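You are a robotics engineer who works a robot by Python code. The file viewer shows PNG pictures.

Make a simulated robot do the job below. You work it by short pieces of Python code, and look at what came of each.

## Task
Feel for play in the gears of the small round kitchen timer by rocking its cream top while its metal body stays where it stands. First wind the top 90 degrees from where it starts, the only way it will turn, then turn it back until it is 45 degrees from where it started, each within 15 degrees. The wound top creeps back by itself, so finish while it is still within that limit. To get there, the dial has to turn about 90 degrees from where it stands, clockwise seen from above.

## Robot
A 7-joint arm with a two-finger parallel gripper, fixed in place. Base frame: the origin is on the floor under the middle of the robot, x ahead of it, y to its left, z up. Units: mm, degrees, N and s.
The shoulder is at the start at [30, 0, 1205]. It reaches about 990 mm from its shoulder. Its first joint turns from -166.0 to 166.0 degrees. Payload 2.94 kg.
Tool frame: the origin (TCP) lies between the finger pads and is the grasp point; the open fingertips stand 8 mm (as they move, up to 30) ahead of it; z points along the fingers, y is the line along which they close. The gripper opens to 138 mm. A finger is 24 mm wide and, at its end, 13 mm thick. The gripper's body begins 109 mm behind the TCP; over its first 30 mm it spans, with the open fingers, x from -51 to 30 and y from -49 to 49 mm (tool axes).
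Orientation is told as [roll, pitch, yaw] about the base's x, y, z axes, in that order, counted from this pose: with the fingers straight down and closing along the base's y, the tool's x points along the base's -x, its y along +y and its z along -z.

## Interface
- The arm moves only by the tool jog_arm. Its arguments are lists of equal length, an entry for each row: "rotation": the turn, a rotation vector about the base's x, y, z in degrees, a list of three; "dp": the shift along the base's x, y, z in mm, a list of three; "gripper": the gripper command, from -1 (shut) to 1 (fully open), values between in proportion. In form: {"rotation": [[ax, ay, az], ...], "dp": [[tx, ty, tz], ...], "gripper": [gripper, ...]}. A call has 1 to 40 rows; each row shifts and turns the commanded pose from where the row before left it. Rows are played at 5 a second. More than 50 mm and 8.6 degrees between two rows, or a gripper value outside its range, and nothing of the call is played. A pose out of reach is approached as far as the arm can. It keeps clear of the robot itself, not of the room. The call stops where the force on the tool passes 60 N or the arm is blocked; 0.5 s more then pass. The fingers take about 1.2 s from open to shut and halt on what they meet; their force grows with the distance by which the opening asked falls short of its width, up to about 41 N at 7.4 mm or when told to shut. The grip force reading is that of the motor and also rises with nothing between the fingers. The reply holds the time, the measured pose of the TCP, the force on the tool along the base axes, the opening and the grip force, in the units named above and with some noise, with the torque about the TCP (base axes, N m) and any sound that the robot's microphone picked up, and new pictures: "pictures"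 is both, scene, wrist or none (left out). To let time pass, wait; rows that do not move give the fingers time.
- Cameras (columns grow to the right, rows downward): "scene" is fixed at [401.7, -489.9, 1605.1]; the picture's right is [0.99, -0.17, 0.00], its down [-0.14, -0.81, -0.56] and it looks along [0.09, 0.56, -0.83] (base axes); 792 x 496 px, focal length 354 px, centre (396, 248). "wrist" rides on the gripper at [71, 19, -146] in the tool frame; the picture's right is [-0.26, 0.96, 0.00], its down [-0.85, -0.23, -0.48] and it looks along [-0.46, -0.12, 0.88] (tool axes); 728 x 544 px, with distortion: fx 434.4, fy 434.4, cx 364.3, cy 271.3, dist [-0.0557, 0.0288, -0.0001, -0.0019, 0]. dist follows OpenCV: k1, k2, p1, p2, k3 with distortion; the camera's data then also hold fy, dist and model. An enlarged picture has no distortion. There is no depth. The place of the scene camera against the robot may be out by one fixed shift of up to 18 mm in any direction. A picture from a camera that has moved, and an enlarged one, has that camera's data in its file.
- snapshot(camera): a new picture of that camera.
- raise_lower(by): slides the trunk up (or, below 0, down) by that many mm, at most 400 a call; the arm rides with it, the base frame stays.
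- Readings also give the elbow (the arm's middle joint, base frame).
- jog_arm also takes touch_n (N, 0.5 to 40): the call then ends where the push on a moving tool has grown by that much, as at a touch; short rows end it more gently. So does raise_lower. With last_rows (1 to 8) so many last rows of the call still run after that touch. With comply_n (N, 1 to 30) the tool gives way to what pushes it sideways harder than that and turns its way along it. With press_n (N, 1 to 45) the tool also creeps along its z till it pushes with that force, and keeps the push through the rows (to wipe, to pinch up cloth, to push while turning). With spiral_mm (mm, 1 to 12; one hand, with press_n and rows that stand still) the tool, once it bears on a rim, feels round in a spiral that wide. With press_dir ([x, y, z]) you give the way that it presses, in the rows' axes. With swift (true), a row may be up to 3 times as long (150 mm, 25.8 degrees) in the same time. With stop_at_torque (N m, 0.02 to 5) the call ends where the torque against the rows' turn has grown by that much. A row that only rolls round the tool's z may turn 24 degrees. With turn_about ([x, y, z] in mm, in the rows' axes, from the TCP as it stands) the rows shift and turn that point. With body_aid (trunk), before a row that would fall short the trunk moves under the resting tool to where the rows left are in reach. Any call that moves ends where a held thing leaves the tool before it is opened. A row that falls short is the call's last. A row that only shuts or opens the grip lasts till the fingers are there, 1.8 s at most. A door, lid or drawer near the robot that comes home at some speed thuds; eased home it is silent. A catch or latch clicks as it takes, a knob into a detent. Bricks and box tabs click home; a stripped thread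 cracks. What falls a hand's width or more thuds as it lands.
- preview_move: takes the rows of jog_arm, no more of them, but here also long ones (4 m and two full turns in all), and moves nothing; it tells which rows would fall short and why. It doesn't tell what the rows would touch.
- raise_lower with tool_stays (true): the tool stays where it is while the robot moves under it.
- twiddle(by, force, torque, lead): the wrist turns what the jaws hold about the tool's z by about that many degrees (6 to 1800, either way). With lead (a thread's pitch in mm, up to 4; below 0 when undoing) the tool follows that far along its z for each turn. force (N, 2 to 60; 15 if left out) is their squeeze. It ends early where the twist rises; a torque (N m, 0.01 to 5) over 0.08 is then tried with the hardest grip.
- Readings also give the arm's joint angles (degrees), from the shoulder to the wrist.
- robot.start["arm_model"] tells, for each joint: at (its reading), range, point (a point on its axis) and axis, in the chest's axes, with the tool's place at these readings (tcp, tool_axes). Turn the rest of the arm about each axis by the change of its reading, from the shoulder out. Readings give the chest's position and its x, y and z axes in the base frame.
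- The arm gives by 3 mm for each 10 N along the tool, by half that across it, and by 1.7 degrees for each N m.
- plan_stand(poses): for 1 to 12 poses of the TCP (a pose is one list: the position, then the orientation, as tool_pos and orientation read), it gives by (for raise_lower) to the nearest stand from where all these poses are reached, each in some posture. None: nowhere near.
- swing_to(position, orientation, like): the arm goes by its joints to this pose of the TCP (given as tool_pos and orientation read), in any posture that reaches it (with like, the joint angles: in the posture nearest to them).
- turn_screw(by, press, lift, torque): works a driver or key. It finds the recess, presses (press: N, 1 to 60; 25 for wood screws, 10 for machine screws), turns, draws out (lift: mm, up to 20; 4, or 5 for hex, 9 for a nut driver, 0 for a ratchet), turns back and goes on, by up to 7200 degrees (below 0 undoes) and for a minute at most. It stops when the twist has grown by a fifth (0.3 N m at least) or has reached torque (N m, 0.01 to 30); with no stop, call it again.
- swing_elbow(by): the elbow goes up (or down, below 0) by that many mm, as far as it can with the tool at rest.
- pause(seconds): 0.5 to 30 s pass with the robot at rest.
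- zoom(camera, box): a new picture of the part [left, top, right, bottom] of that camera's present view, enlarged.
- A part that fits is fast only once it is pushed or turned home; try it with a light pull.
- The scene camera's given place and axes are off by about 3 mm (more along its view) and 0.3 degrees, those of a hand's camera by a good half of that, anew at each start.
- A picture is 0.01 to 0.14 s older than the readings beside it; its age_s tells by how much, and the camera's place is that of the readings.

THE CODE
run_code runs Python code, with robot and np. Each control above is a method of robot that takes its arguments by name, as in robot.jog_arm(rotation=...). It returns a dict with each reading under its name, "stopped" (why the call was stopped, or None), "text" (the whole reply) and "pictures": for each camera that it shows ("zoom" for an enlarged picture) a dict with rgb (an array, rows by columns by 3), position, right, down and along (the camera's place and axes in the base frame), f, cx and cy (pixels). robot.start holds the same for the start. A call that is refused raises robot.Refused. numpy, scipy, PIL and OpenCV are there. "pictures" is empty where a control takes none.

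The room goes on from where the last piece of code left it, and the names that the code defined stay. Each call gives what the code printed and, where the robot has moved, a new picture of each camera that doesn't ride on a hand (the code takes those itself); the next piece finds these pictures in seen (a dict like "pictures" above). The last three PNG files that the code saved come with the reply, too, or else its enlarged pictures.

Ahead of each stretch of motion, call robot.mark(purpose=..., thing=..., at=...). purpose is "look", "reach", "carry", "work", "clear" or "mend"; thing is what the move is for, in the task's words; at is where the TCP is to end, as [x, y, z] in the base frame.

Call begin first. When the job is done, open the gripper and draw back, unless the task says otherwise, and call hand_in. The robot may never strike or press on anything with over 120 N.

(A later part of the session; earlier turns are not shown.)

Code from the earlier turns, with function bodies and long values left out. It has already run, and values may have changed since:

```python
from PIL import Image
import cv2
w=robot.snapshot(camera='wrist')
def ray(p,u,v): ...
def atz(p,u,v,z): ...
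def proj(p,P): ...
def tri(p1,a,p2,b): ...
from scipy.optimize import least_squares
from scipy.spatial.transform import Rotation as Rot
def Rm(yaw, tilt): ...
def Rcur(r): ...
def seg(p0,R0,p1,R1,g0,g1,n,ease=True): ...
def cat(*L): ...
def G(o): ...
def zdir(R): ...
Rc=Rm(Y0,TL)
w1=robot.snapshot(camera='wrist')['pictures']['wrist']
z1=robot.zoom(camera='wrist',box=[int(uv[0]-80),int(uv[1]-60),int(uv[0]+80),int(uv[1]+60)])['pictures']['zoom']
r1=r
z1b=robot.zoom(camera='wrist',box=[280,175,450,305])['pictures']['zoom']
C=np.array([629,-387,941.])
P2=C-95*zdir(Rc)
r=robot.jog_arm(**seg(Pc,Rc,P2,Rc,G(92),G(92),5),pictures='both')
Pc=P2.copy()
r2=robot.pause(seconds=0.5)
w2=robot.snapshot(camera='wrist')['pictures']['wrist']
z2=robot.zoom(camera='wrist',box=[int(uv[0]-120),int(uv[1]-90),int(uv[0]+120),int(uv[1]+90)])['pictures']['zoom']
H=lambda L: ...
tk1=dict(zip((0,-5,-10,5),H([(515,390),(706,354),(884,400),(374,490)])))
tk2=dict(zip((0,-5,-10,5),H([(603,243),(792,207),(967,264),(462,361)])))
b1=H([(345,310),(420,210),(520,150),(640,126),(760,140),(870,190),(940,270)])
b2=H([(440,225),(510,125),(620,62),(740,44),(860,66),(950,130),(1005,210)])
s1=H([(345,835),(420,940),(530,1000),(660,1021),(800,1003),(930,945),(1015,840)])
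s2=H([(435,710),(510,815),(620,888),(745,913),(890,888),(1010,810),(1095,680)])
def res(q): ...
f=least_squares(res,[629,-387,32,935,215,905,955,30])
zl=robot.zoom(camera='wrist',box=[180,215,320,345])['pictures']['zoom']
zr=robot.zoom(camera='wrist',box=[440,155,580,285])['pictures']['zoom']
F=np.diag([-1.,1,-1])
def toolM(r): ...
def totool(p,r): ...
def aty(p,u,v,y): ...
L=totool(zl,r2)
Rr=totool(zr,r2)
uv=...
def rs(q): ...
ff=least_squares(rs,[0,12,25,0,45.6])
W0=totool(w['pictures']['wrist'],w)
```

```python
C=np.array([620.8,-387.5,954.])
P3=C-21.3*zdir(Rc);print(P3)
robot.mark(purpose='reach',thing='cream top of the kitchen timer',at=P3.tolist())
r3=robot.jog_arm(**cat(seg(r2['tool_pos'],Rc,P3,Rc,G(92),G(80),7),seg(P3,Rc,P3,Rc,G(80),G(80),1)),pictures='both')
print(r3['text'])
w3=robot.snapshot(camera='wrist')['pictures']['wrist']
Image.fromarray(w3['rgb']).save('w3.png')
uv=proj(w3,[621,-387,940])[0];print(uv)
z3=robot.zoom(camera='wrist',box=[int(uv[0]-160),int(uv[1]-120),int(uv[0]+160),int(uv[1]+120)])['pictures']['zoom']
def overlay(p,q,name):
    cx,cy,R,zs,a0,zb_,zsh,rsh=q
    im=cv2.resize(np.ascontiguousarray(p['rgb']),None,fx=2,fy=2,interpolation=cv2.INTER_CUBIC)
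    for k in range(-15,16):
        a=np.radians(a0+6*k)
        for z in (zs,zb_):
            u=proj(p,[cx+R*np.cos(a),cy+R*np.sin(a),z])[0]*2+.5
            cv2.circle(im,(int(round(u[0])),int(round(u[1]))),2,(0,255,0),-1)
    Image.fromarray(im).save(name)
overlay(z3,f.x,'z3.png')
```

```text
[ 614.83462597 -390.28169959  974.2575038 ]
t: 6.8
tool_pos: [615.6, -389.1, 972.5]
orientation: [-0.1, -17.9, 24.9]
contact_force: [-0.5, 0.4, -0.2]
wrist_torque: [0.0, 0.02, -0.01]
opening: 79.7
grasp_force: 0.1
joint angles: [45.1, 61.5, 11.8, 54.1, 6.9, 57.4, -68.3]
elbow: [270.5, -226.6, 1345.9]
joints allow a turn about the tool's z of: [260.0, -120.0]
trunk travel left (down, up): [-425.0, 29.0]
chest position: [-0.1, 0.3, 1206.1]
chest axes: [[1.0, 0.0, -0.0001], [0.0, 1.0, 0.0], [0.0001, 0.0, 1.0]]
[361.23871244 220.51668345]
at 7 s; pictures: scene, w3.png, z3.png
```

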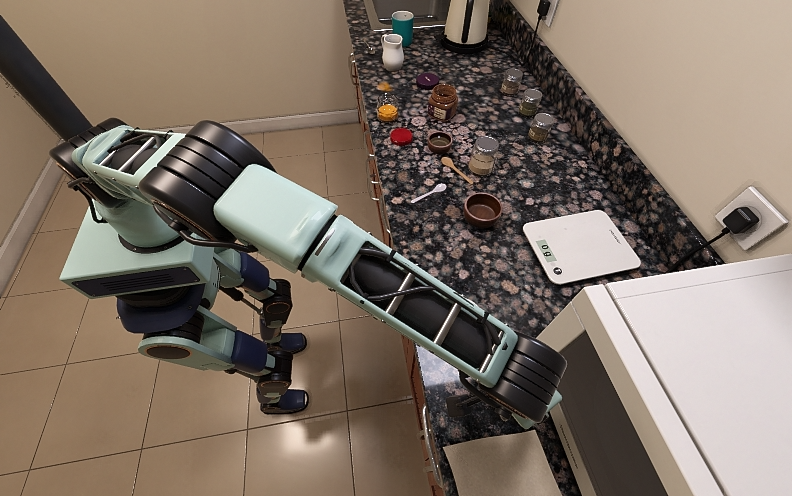

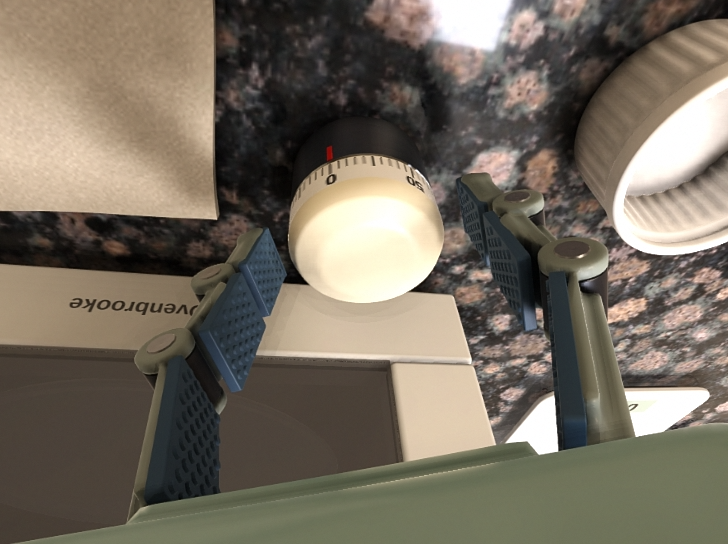

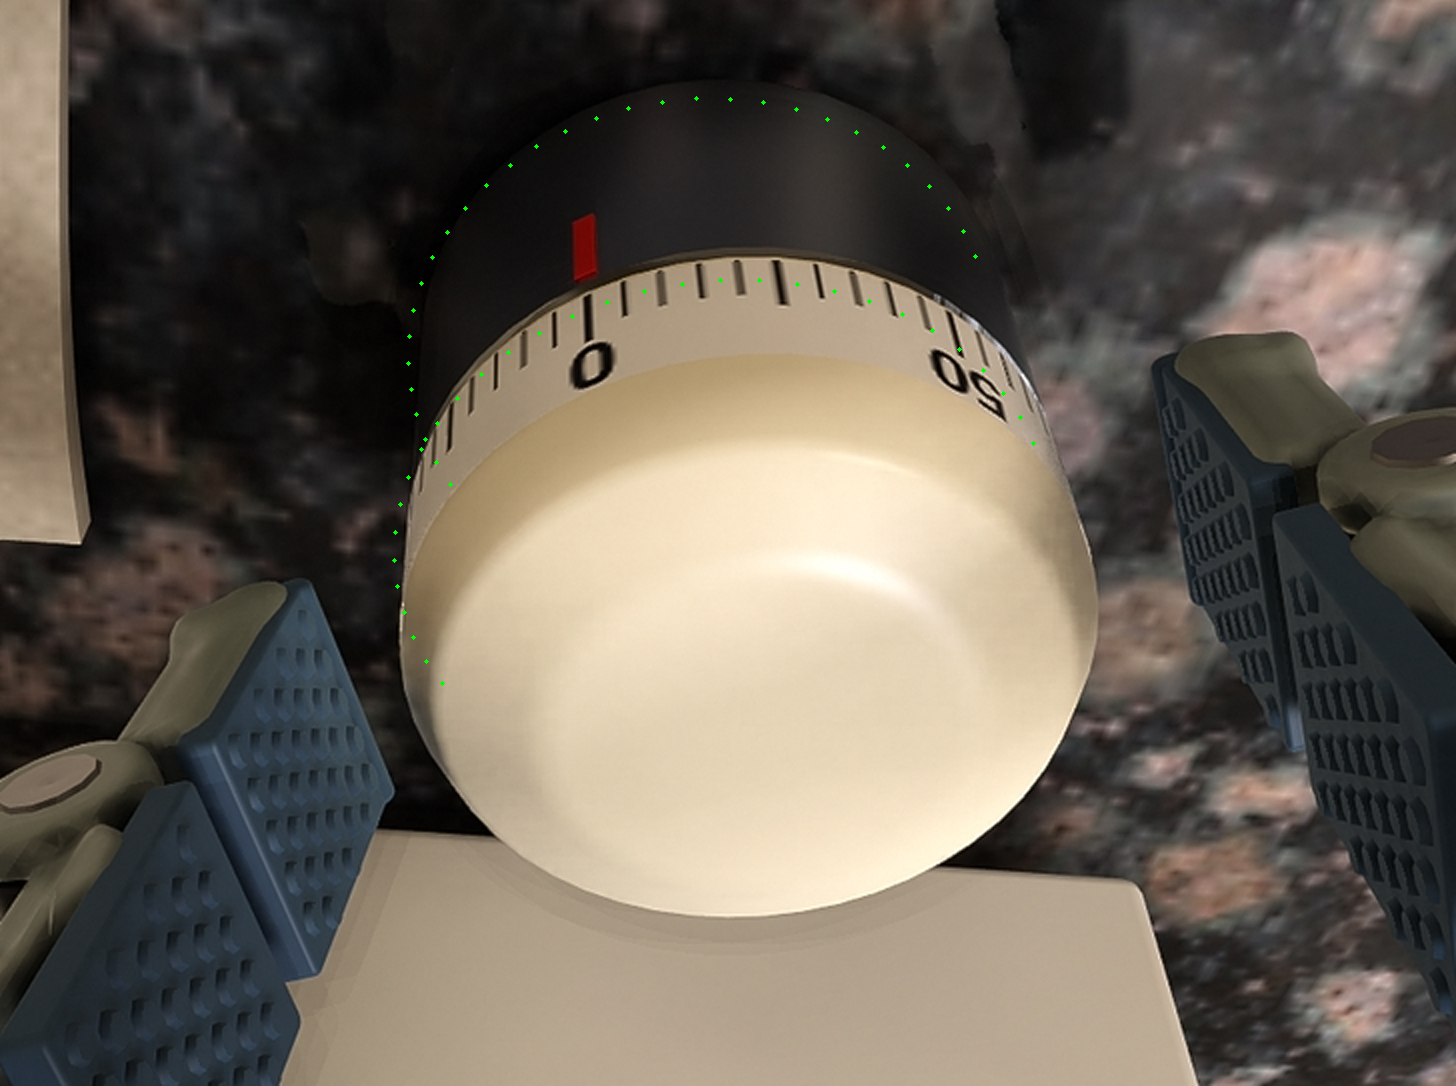

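```python
S=[robot.snapshot(camera='wrist')['pictures']['wrist'] for i in range(6)]
for p in S+[w3,z3]: print(np.round(p['position'],1),np.round(p['along'],4))
print('nominal from r3',np.array(r3['tool_pos'])+toolM(r3)@[71,19,-146])
print(w1['position'],z1['position'],z1b['position'],np.array(r1['tool_pos'])+toolM(r1)@[71,19,-146])
print(w2['position'],z2['position'],zl['position'],np.array(r2['tool_pos'])+toolM(r2)@[71,19,-146])
tk3=dict(zip((0,-5,-10,5),H([(587,295),(778,261),(952,312),(453,404)])))
s3=H([(430,735),(500,835),(610,898),(735,917),(870,898),(1000,825),(1075,715)])
for k in tk1: print(k,tri(z1b,tk1[k],z3,tk3[k]),tri(z2,tk2[k],z3,tk3[k]))
def sh_(p,d):
    q=dict(p);q['position']=np.array(p['position'])+d;return q
def res(q,Rfix=None):
    cx,cy,R,zs,a0,zb_,zsh,rsh=q[:8];r=[]
    A,B,Cc=sh_(z1b,q[8:11]),sh_(z2,q[11:14]),z3
    for p,tk in ((A,tk1),(B,tk2),(Cc,tk3)):
        for k,uv in tk.items():
            a=np.radians(a0+6*k);r+=list((proj(p,[cx+R*np.cos(a),cy+R*np.sin(a),zs])[0]-uv)/0.7)
    for p,pts,z,rr in ((A,b1,zb_,R),(B,b2,zb_,R),(A,s1,zsh,rsh),(B,s2,zsh,rsh),(Cc,s3,zsh,rsh)):
        for a in pts:
            P=atz(p,*a,z);r.append((np.hypot(P[0]-cx,P[1]-cy)-rr)*2)
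    return r+list(q[8:]/1.0)
f3=least_squares(res,list(f.x)+[0]*6);print(f3.x.round(1),np.round(f3.fun,1))
overlay(z3,f3.x[:8],'z3.png')
```

```text
[ 504.4 -418.8 1088.1] [ 0.6945  0.1823 -0.696 ]
[ 504.4 -418.8 1088.1] [ 0.6945  0.1823 -0.696 ]
[ 504.4 -418.8 1088.1] [ 0.6945  0.1823 -0.696 ]
[ 504.4 -418.8 1088.1] [ 0.6945  0.1823 -0.696 ]
[ 504.4 -418.8 1088.1] [ 0.6945  0.1823 -0.696 ]
[ 504.4 -418.8 1088.1] [ 0.6945  0.1823 -0.696 ]
[ 504.4 -418.8 1088.1] [ 0.6945  0.1823 -0.696 ]
[ 504.4 -418.8 1088.1] [ 0.6945  0.1823 -0.696 ]
nominal from r3 [ 505.51679942 -418.97085573 1089.57869545]
[ 405.4 -442.7 1181.9] [ 405.4 -442.7 1181.9] [ 405.4 -442.7 1181.9] [ 405.28439739 -441.96925008 1182.13360853]
[ 492.6 -429.2 1150.8] [ 492.6 -429.2 1150.8] [ 492.6 -429.2 1150.8] [ 490.91679942 -429.37085573 1151.27869545]
0 (array([ 588. , -406.3,  951.4]), np.float64(2.2)) (array([ 603.8, -402.6,  924.8]), np.float64(0.1))
-5 (array([ 581.4, -391.9,  953.4]), np.float64(1.9)) (array([ 597.7, -385.5,  925. ]), np.float64(0.9))
-10 (array([ 581.7, -377.9,  957.1]), np.float64(1.4)) (array([ 598.4, -369.1,  929.7]), np.float64(1.4))
5 (array([ 603.9, -415.9,  946. ]), np.float64(2.5)) (array([ 616.3, -414.4,  926.9]), np.float64(0.1))
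[ 6.179e+02 -3.866e+02  3.130e+01  9.442e+02  2.146e+02  9.116e+02
  9.649e+02  2.910e+01 -1.200e+00  2.000e+00 -9.000e-01 -2.000e+00
  7.000e-01 -4.000e-01] [ 0.4 -0.6  0.2  0.8  0.6 -0.2 -0.5  0.3 -0.2  0.1 -0.2 -0.1 -0.7 -0.
  0.6 -0.9  1.1  0.7 -0.3 -0.5 -0.4 -0.3 -0.5  0.5 -1.1 -0.3  0.6  0.5
 -0.1 -0.3 -1.  -0.   0.7  0.2 -0.2  0.2 -0.6 -0.8  1.  -0.5 -0.4 -0.
  0.5  1.7  0.8  1.4 -1.3 -0.9 -0.2 -0.  -0.9 -0.2 -0.  -1.2 -0.3  0.2
  1.   0.2 -0.7 -1.2  2.  -0.9 -2.   0.7 -0.4]
at 7 s; pictures: z3.png
```

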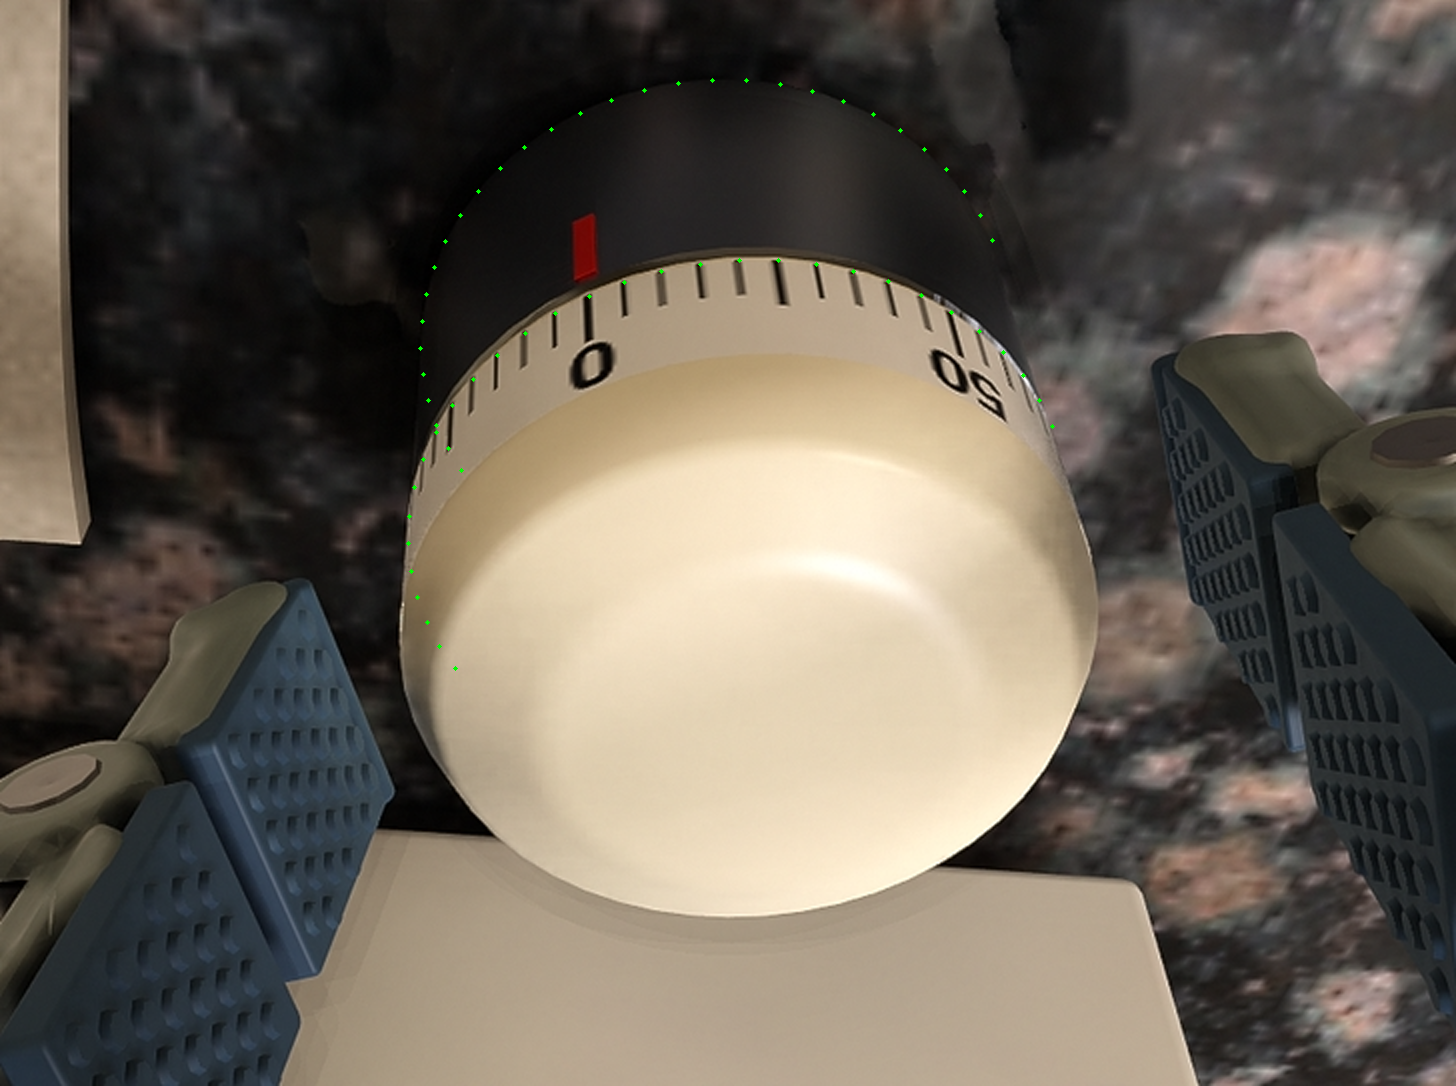

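```python
M3=toolM(r3)
tp=np.array(H([(305,581),(394,797),(1152,368),(1192,601)])).ravel()
def rs(q):
    c=q[:3];w_=q[3];h=79.7/2
    P=[c+M3@[sx*w_,sy*h,0] for sy in(-1,1) for sx in(1,-1)]
    return proj(z3,P).ravel()-tp
ft=least_squares(rs,[622,-386,948,12]);print(ft.x.round(1),ft.fun.round(1))
tip=ft.x[:3]
print('tip in tool',M3.T@(tip-np.array(r3['tool_pos'])))
tipc=tip+2.6*zdir(Rc)
q=f3.x
print('closed tip centre rel. to axis/ticks',tipc-[q[0],q[1],q[3]])
want=np.array([q[0],q[1],q[3]+10.0])+5.7*zdir(Rc)
print('correction',want-tipc)
```

```text
[ 618.5 -386.   949.4   11.8] [ 0.7  2.  -0.2  0.  -0.7 -1.9  0.2 -0. ]
tip in tool [ 3.35700607  1.66587264 23.19051474]
closed tip centre rel. to axis/ticks [1.35919677 0.92516358 2.71488997]
correction [ 0.23717092 -0.1807651   1.86408789]
at 7 s; pictures: none, as the robot has not moved
```

```python
robot.mark(purpose='reach',thing='cream top of the kitchen timer',at=(np.array(r3['tool_pos'])+[0.2,-0.2,2.3]).tolist())
r4=robot.jog_arm(rotation=[[0,0,0]]*4,dp=[[0.2,-0.2,2.3],[0,0,0],[0,0,0],[0,0,0]],gripper=[G(72),G(64),G(54),G(54)],pictures='wrist')
print(r4['text'])
def look(name):
    p=robot.snapshot(camera='wrist')['pictures']['wrist'];Image.fromarray(p['rgb']).save('w'+name+'.png')
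    z=robot.zoom(camera='wrist',box=[201,100,521,340])['pictures']['zoom']
    Image.fromarray(z['rgb']).resize((1456,1086),Image.BICUBIC).save('z'+name+'.png')
    return p,z
w4,z4=look('4')
```

```text
t: 8.0
tool_pos: [615.7, -389.2, 974.4]
orientation: [-0.1, -17.9, 24.9]
contact_force: [0.4, 0.0, 0.1]
mean force: [-0.17, 0.34, 0.08]
wrist_torque: [0.03, -0.01, -0.02]
opening: 61.2
grasp_force: 31.8
joint angles: [45.0, 61.5, 11.7, 53.7, 6.8, 57.7, -68.2]
elbow: [270.5, -226.6, 1345.9]
joints allow a turn about the tool's z of: [260.0, -120.0]
trunk travel left (down, up): [-425.0, 29.0]
chest position: [-0.2, 0.3, 1206.1]
chest axes: [[1.0, 0.0, 0.0], [0.0, 1.0, 0.0], [0.0, 0.0, 1.0]]
at 8 s; pictures: scene, w4.png, z4.png
```

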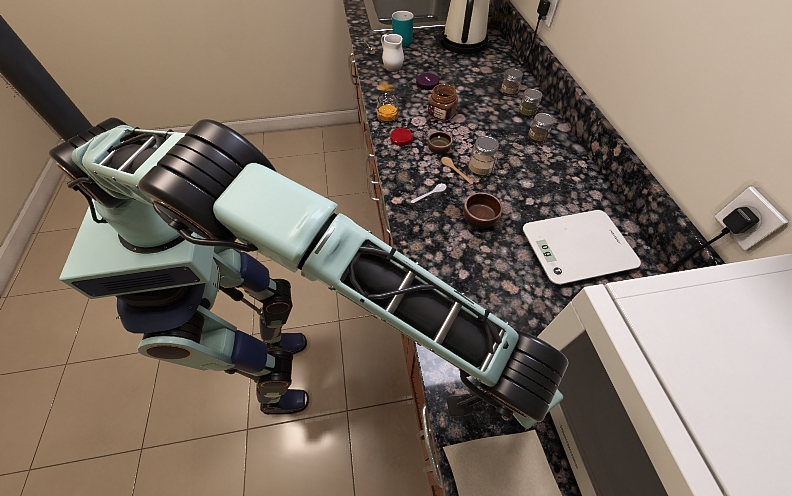

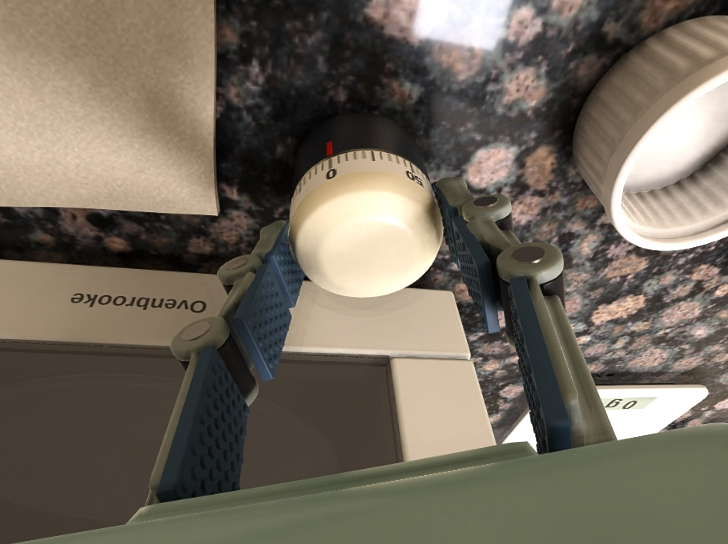

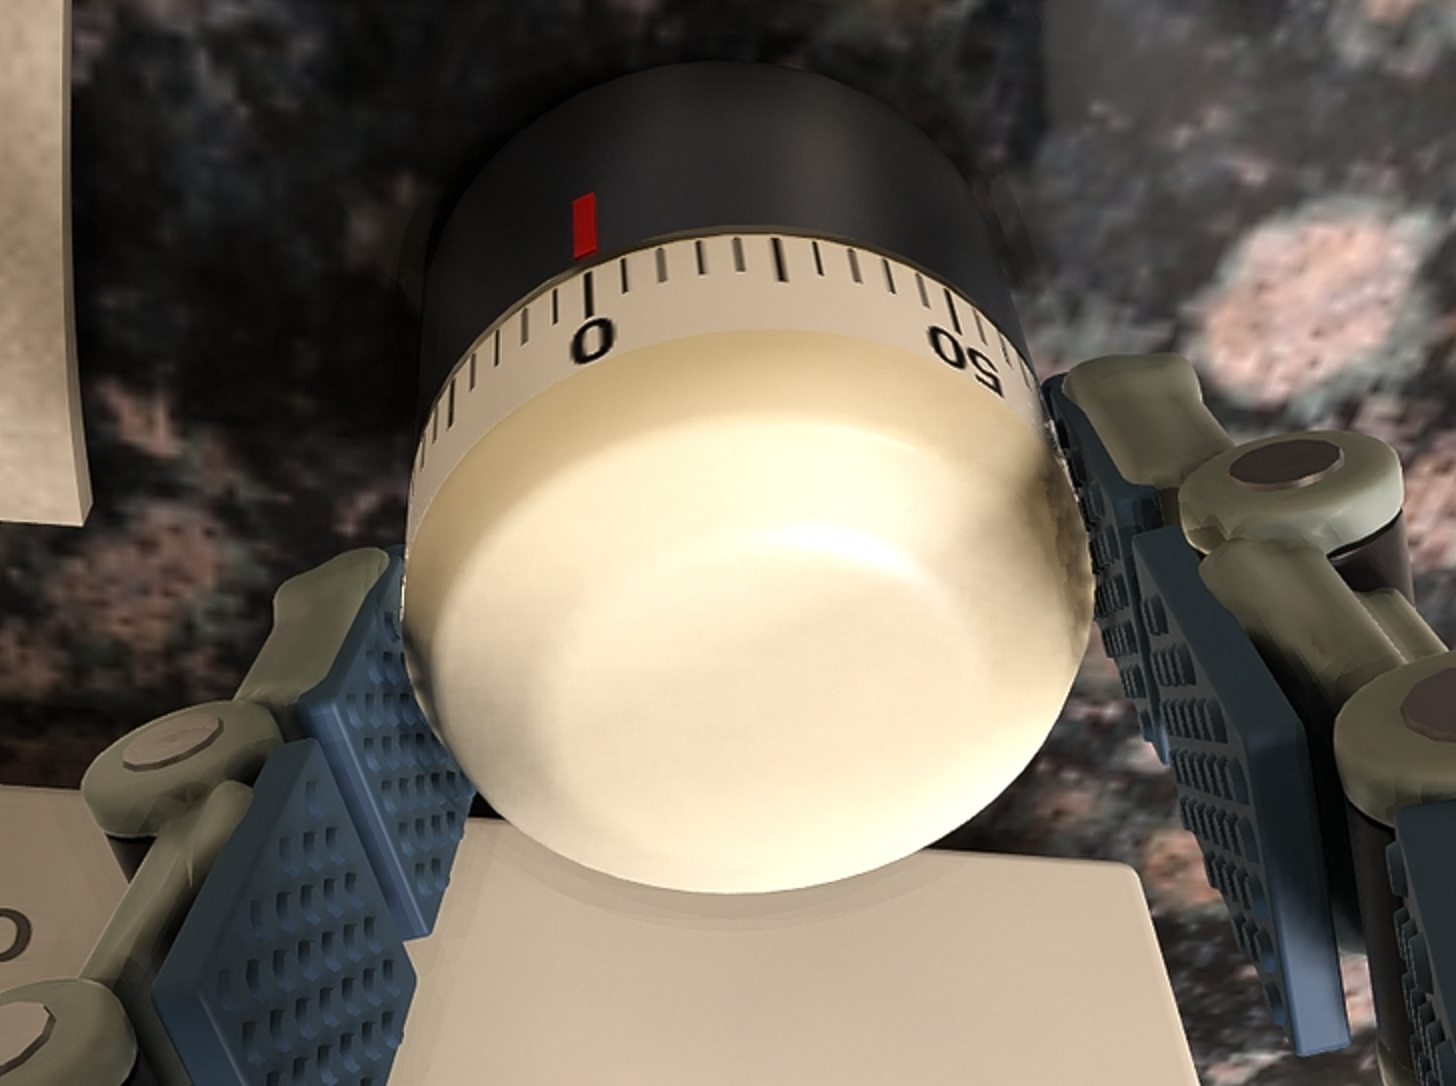

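```python
def turn(r,angles,still0=0,still1=0,pn=10):
    Rk=Rcur(r);ab=21.3*zdir(Rk)
    end=np.array(r['tool_pos'])+ab-Rot.from_euler('z',sum(angles),degrees=True).apply(ab)
    robot.mark(purpose='work',thing='cream top of the kitchen timer',at=end.round(1).tolist())
    A=[0]*still0+list(angles)+[0]*still1
    return robot.jog_arm(rotation=[[0,0,float(a)] for a in A],dp=[[0,0,0]]*len(A),gripper=[G(54)]*len(A),
        press_n=pn,press_dir=[0,0,-1],turn_about=ab.round(2).tolist(),pictures='wrist')
r5=turn(r4,[-4,-7,-7,-6],still0=3)
print(r5['text'])
w5,z5=look('5')
```

```text
t: 9.8
tool_pos: [615.4, -386.4, 975.6]
orientation: [-0.4, -18.4, 1.3]
contact_force: [-2.7, -0.7, 10.4]
wrist_torque: [0.12, -0.1, 0.02]
opening: 61.2
grasp_force: 32.4
joint angles: [40.5, 55.5, 4.9, 65.2, 10.2, 45.4, -45.6]
elbow: [273.8, -203.7, 1382.2]
joints allow a turn about the tool's z of: [240.0, -150.0]
trunk travel left (down, up): [-425.0, 29.0]
chest position: [-1.4, 0.9, 1204.6]
chest axes: [[1.0, -0.0001, 0.0013], [0.0001, 1.0, -0.0007], [-0.0013, 0.0007, 1.0]]
at 10 s; pictures: scene, w5.png, z5.png
```

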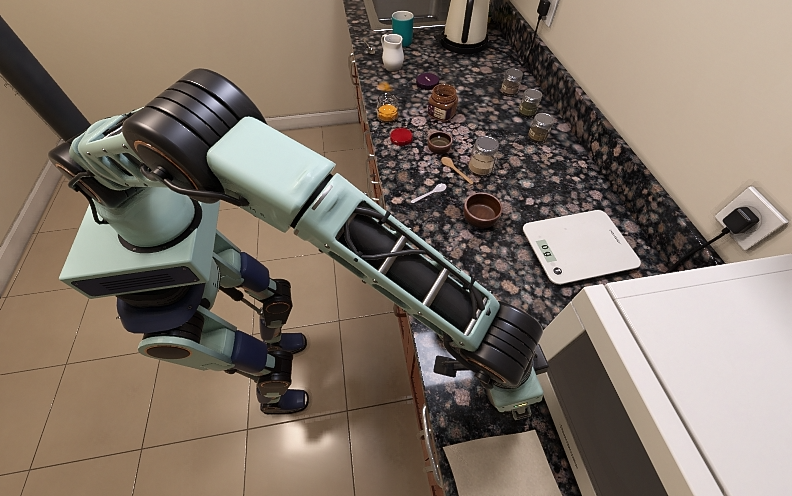

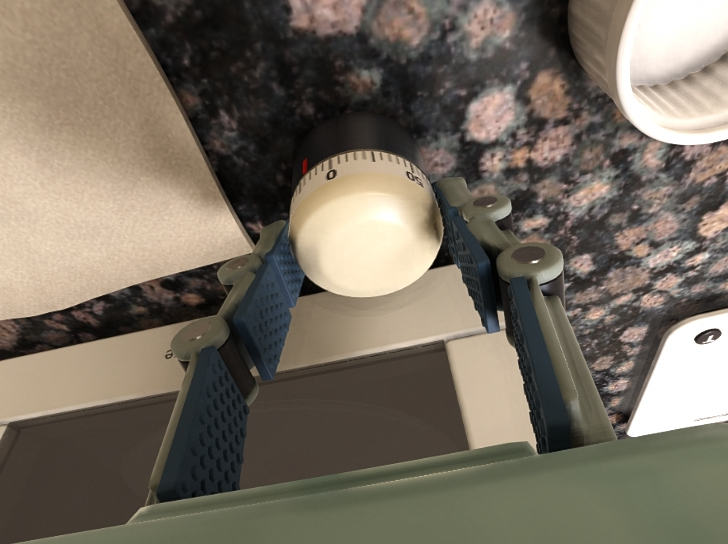

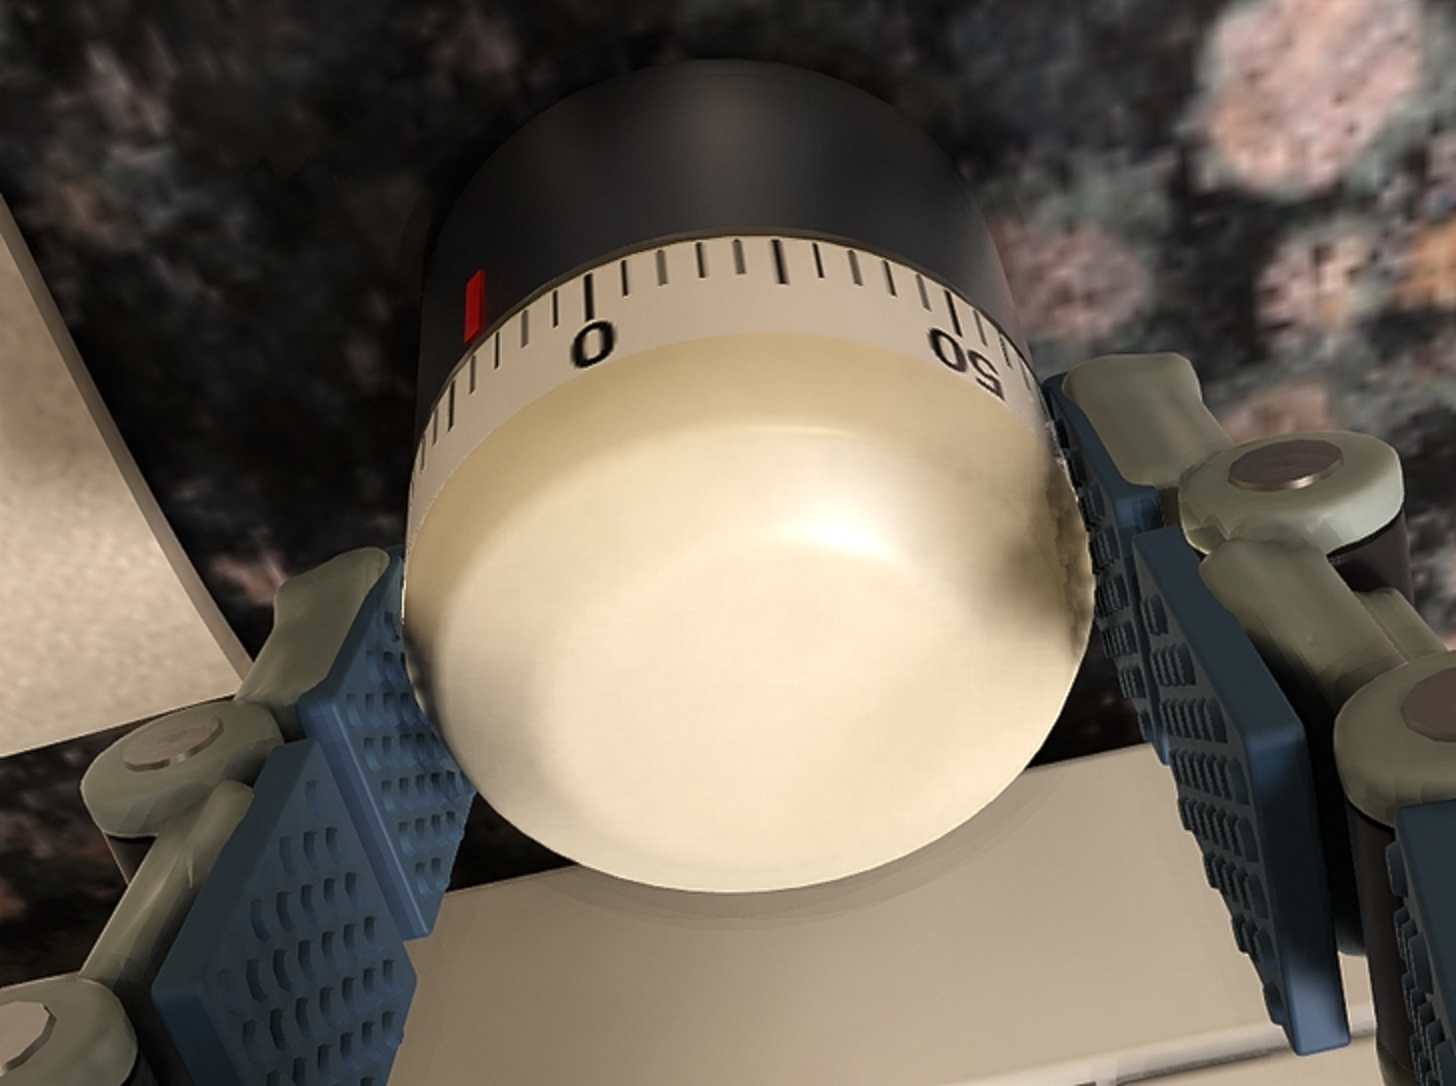

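```python
r6=turn(r5,[-5,-8,-8,-8,-8,-8,-8,-8,-6])
print(r6['text'])
w6,z6=look('6')
```

```text
t: 12.0
tool_pos: [618.4, -382.2, 975.9]
orientation: [-0.1, -18.4, -65.7]
contact_force: [-0.1, 0.0, 9.9]
wrist_torque: [-0.1, 0.26, 0.01]
opening: 61.2
grasp_force: 32.4
joint angles: [15.0, 57.9, -26.4, 65.6, 15.0, 45.5, 29.7]
elbow: [336.4, -96.6, 1371.3]
joints allow a turn about the tool's z of: [160.0, -240.0]
trunk travel left (down, up): [-425.0, 29.0]
chest position: [-1.1, 0.9, 1204.6]
chest axes: [[1.0, 0.0, 0.001], [0.0, 1.0, -0.0007], [-0.001, 0.0007, 1.0]]
at 12 s; pictures: scene, w6.png, z6.png
```

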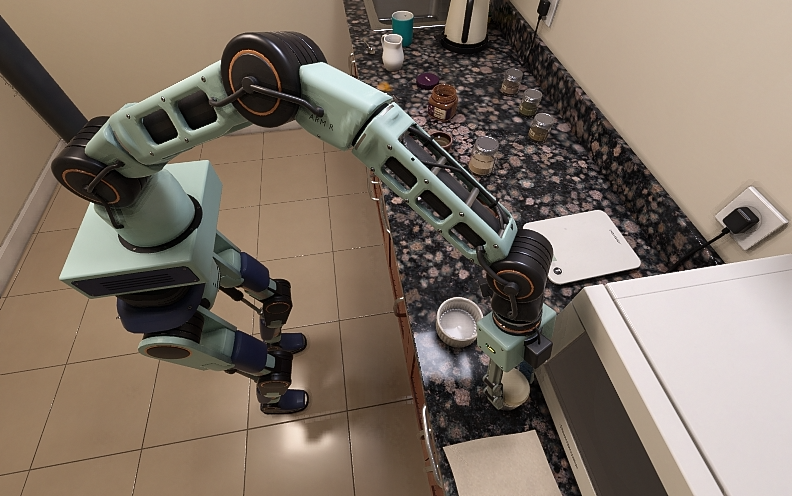

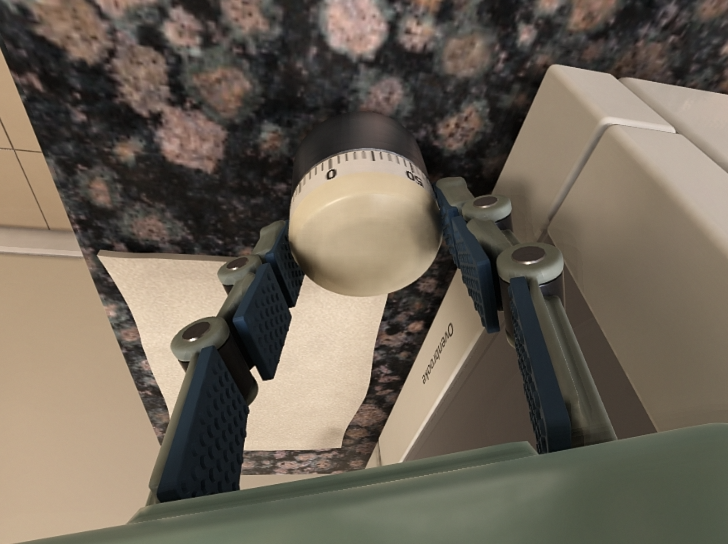

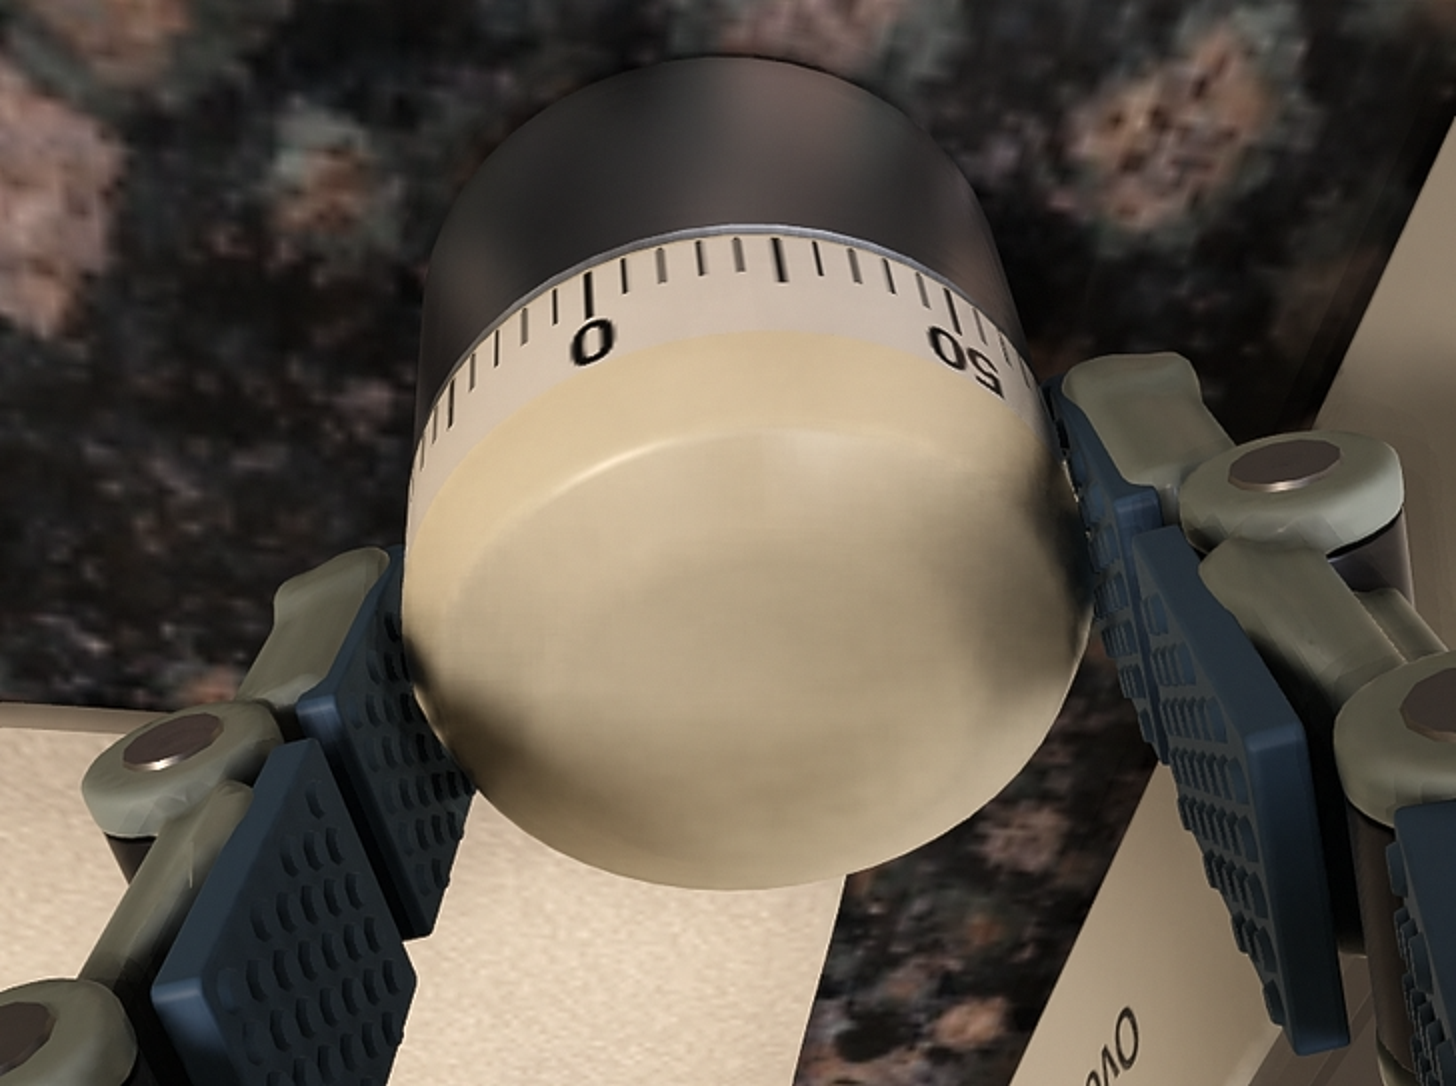

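```python
zt6=robot.zoom(camera='scene',box=[460,350,560,430])['pictures']['zoom']
```

```text
at 12 s; pictures: 050_zoom.png
```

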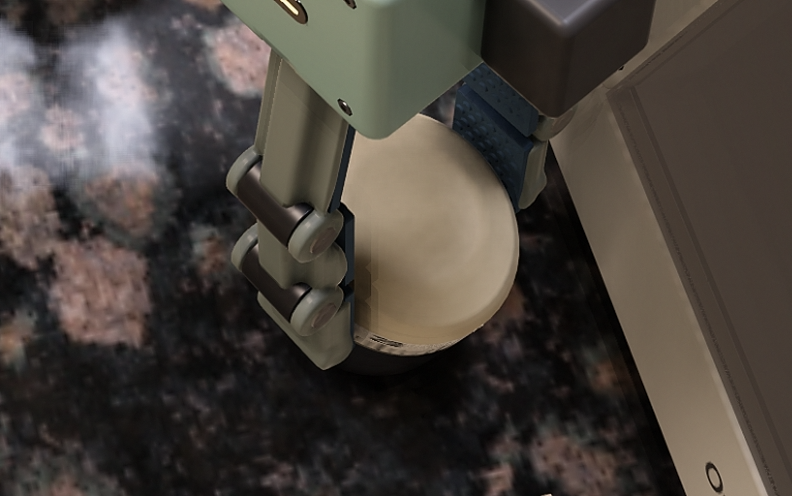

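```python
r7=turn(r6,[5,8,8,8,8,6.5])
print(r7['text'])
w7,z7=look('7')
zt7=robot.zoom(camera='scene',box=[460,350,560,430])['pictures']['zoom']
Image.fromarray(zt7['rgb']).save('zt7.png')
```

```text
t: 13.6
tool_pos: [617.0, -385.4, 975.9]
orientation: [-0.1, -18.4, -22.6]
contact_force: [1.1, -0.5, 9.5]
wrist_torque: [0.13, -0.04, -0.04]
opening: 61.2
grasp_force: 32.1
joint angles: [31.8, 52.7, -5.0, 70.8, 11.9, 39.0, -19.6]
elbow: [291.4, -163.4, 1394.7]
joints allow a turn about the tool's z of: [220.0, -190.0]
trunk travel left (down, up): [-425.0, 29.0]
chest position: [-1.2, 0.8, 1204.6]
chest axes: [[1.0, 0.0, 0.0011], [0.0, 1.0, -0.0005], [-0.0011, 0.0005, 1.0]]
at 14 s; pictures: scene, w7.png, z7.png, zt7.png
```

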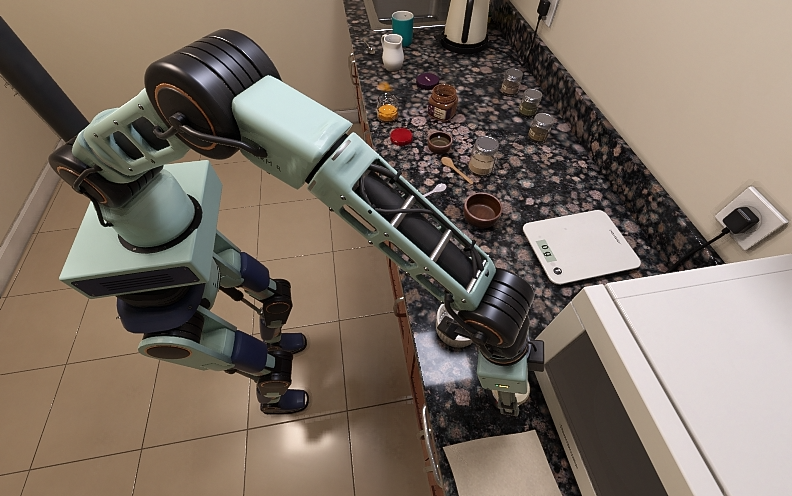

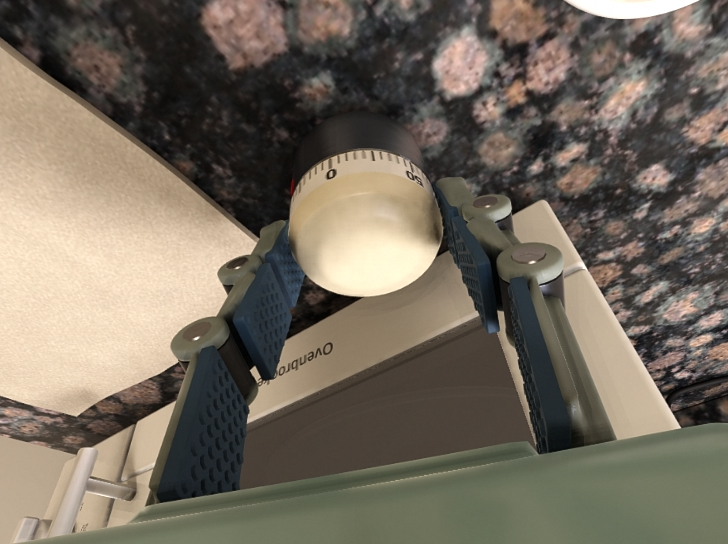

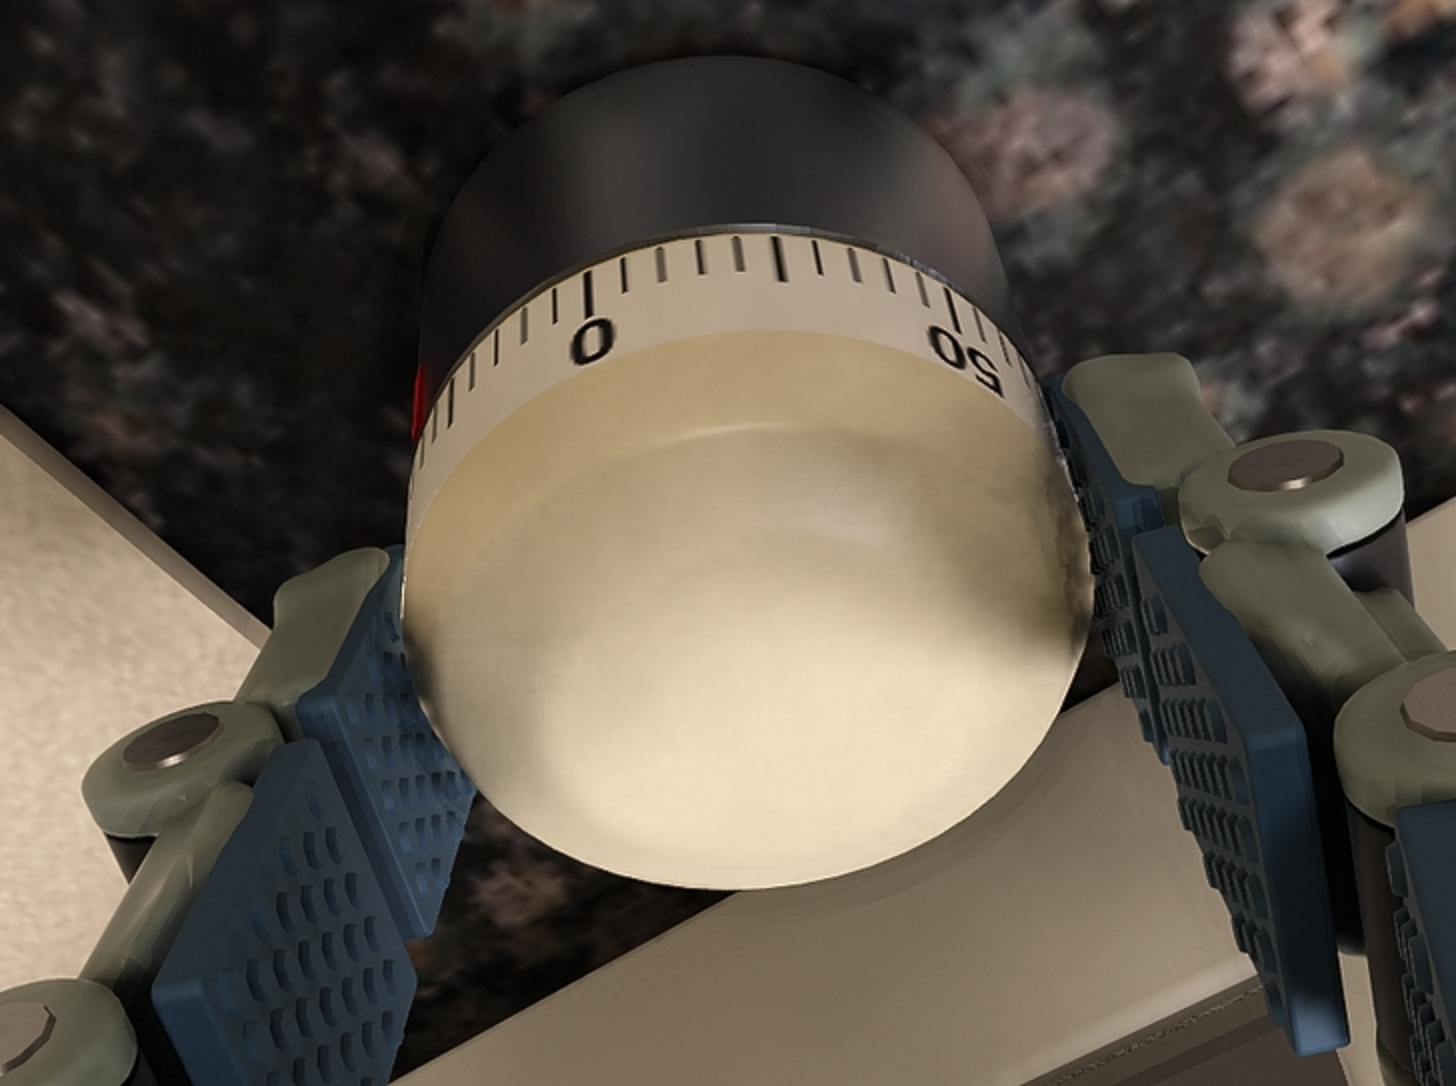

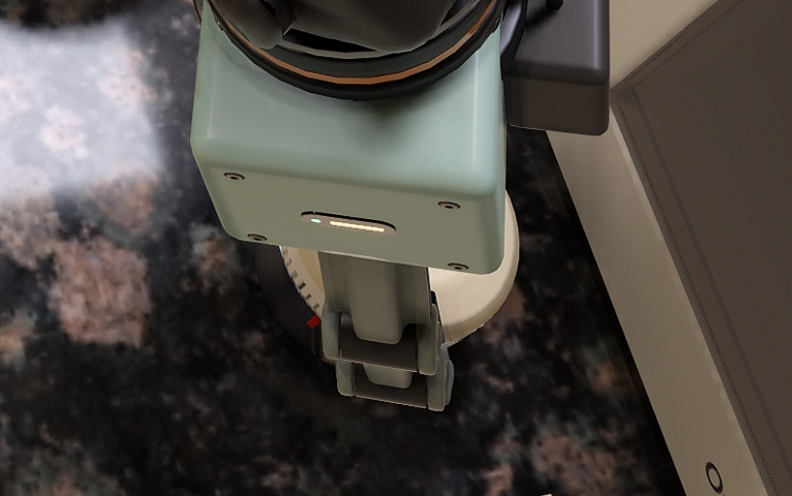

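```python
R7=Rcur(r7);p7=np.array(r7['tool_pos'])
back=-125*zdir(R7)+np.array([-25,0,0])
robot.mark(purpose='clear',thing='cream top of the kitchen timer',at=(p7+back).round(1).tolist())
op=dict(rotation=[[0,0,0]]*3,dp=[[0,0,2.0],[0,0,1.0],[0,0,0]],gripper=[G(68),G(84),G(90)])
up=seg([0,0,0],R7,back,R7,G(90),1,6)
r8=robot.jog_arm(**cat(op,up),pictures='wrist')
print(r8['text'])
uv=proj(r8['pictures']['wrist'],[620,-387,940])[0]
z8=robot.zoom(camera='wrist',box=[int(uv[0]-100),int(uv[1]-75),int(uv[0]+100),int(uv[1]+75)])['pictures']['zoom']
zt8=robot.zoom(camera='scene',box=[460,350,560,430])['pictures']['zoom']
```

```text
t: 15.8
tool_pos: [555.6, -370.4, 1089.8]
orientation: [-0.1, -17.8, -22.7]
contact_force: [-0.3, -0.8, -0.1]
wrist_torque: [-0.01, 0.01, 0.0]
opening: 138.1
grasp_force: 0.0
joint angles: [33.2, 35.1, -5.6, 82.5, 10.6, 45.6, -21.0]
elbow: [227.9, -132.2, 1477.4]
joints allow a turn about the tool's z of: [220.0, -190.0]
trunk travel left (down, up): [-425.0, 29.0]
chest position: [0.6, -0.7, 1205.1]
chest axes: [[1.0, 0.0, -0.0002], [0.0, 1.0, 0.0001], [0.0002, -0.0001, 1.0]]
at 16 s; pictures: scene, 057_zoom.png, 058_zoom.png
```

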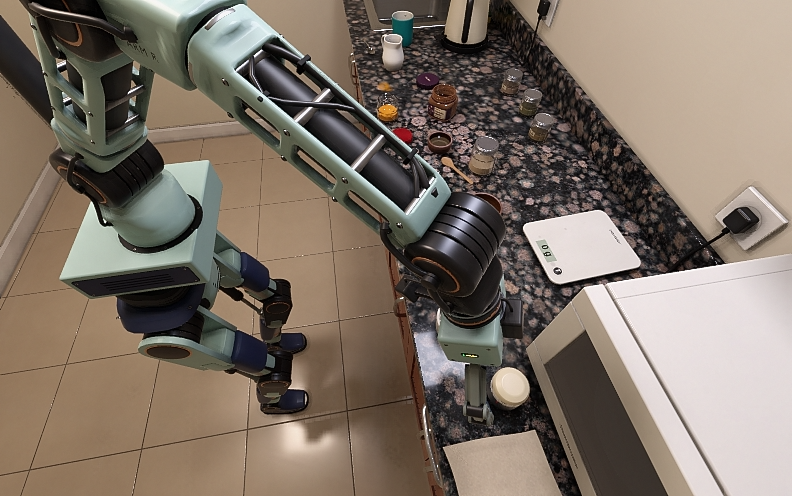

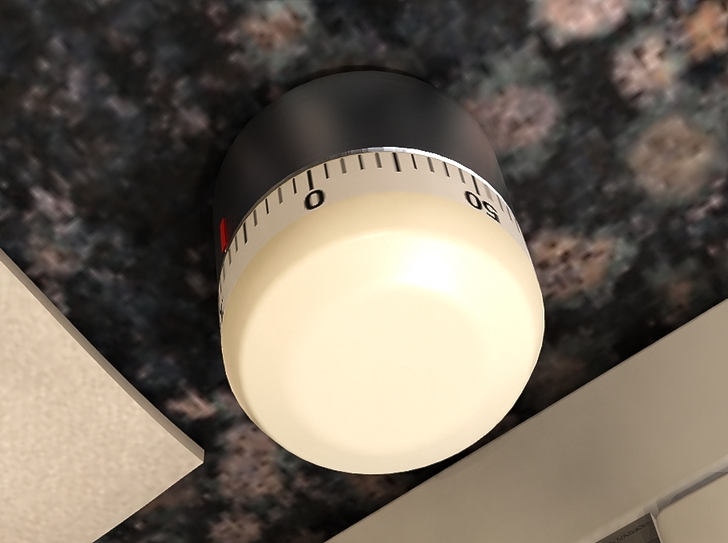

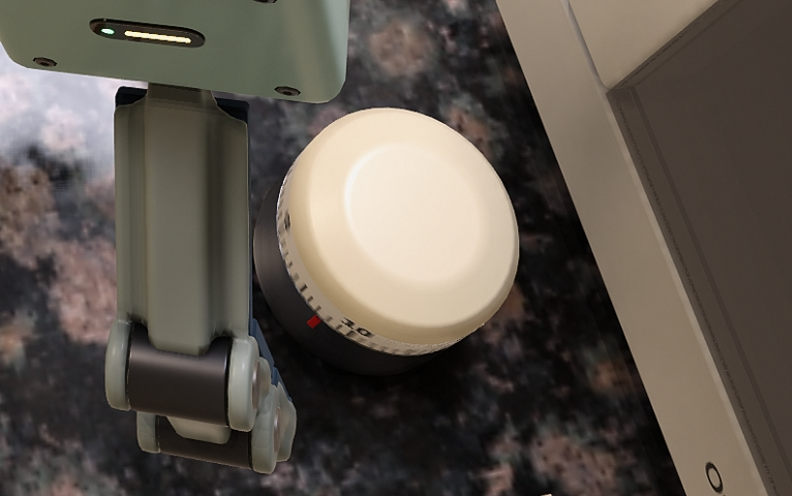

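Request:
hand_in()

```text
Handed in.
```

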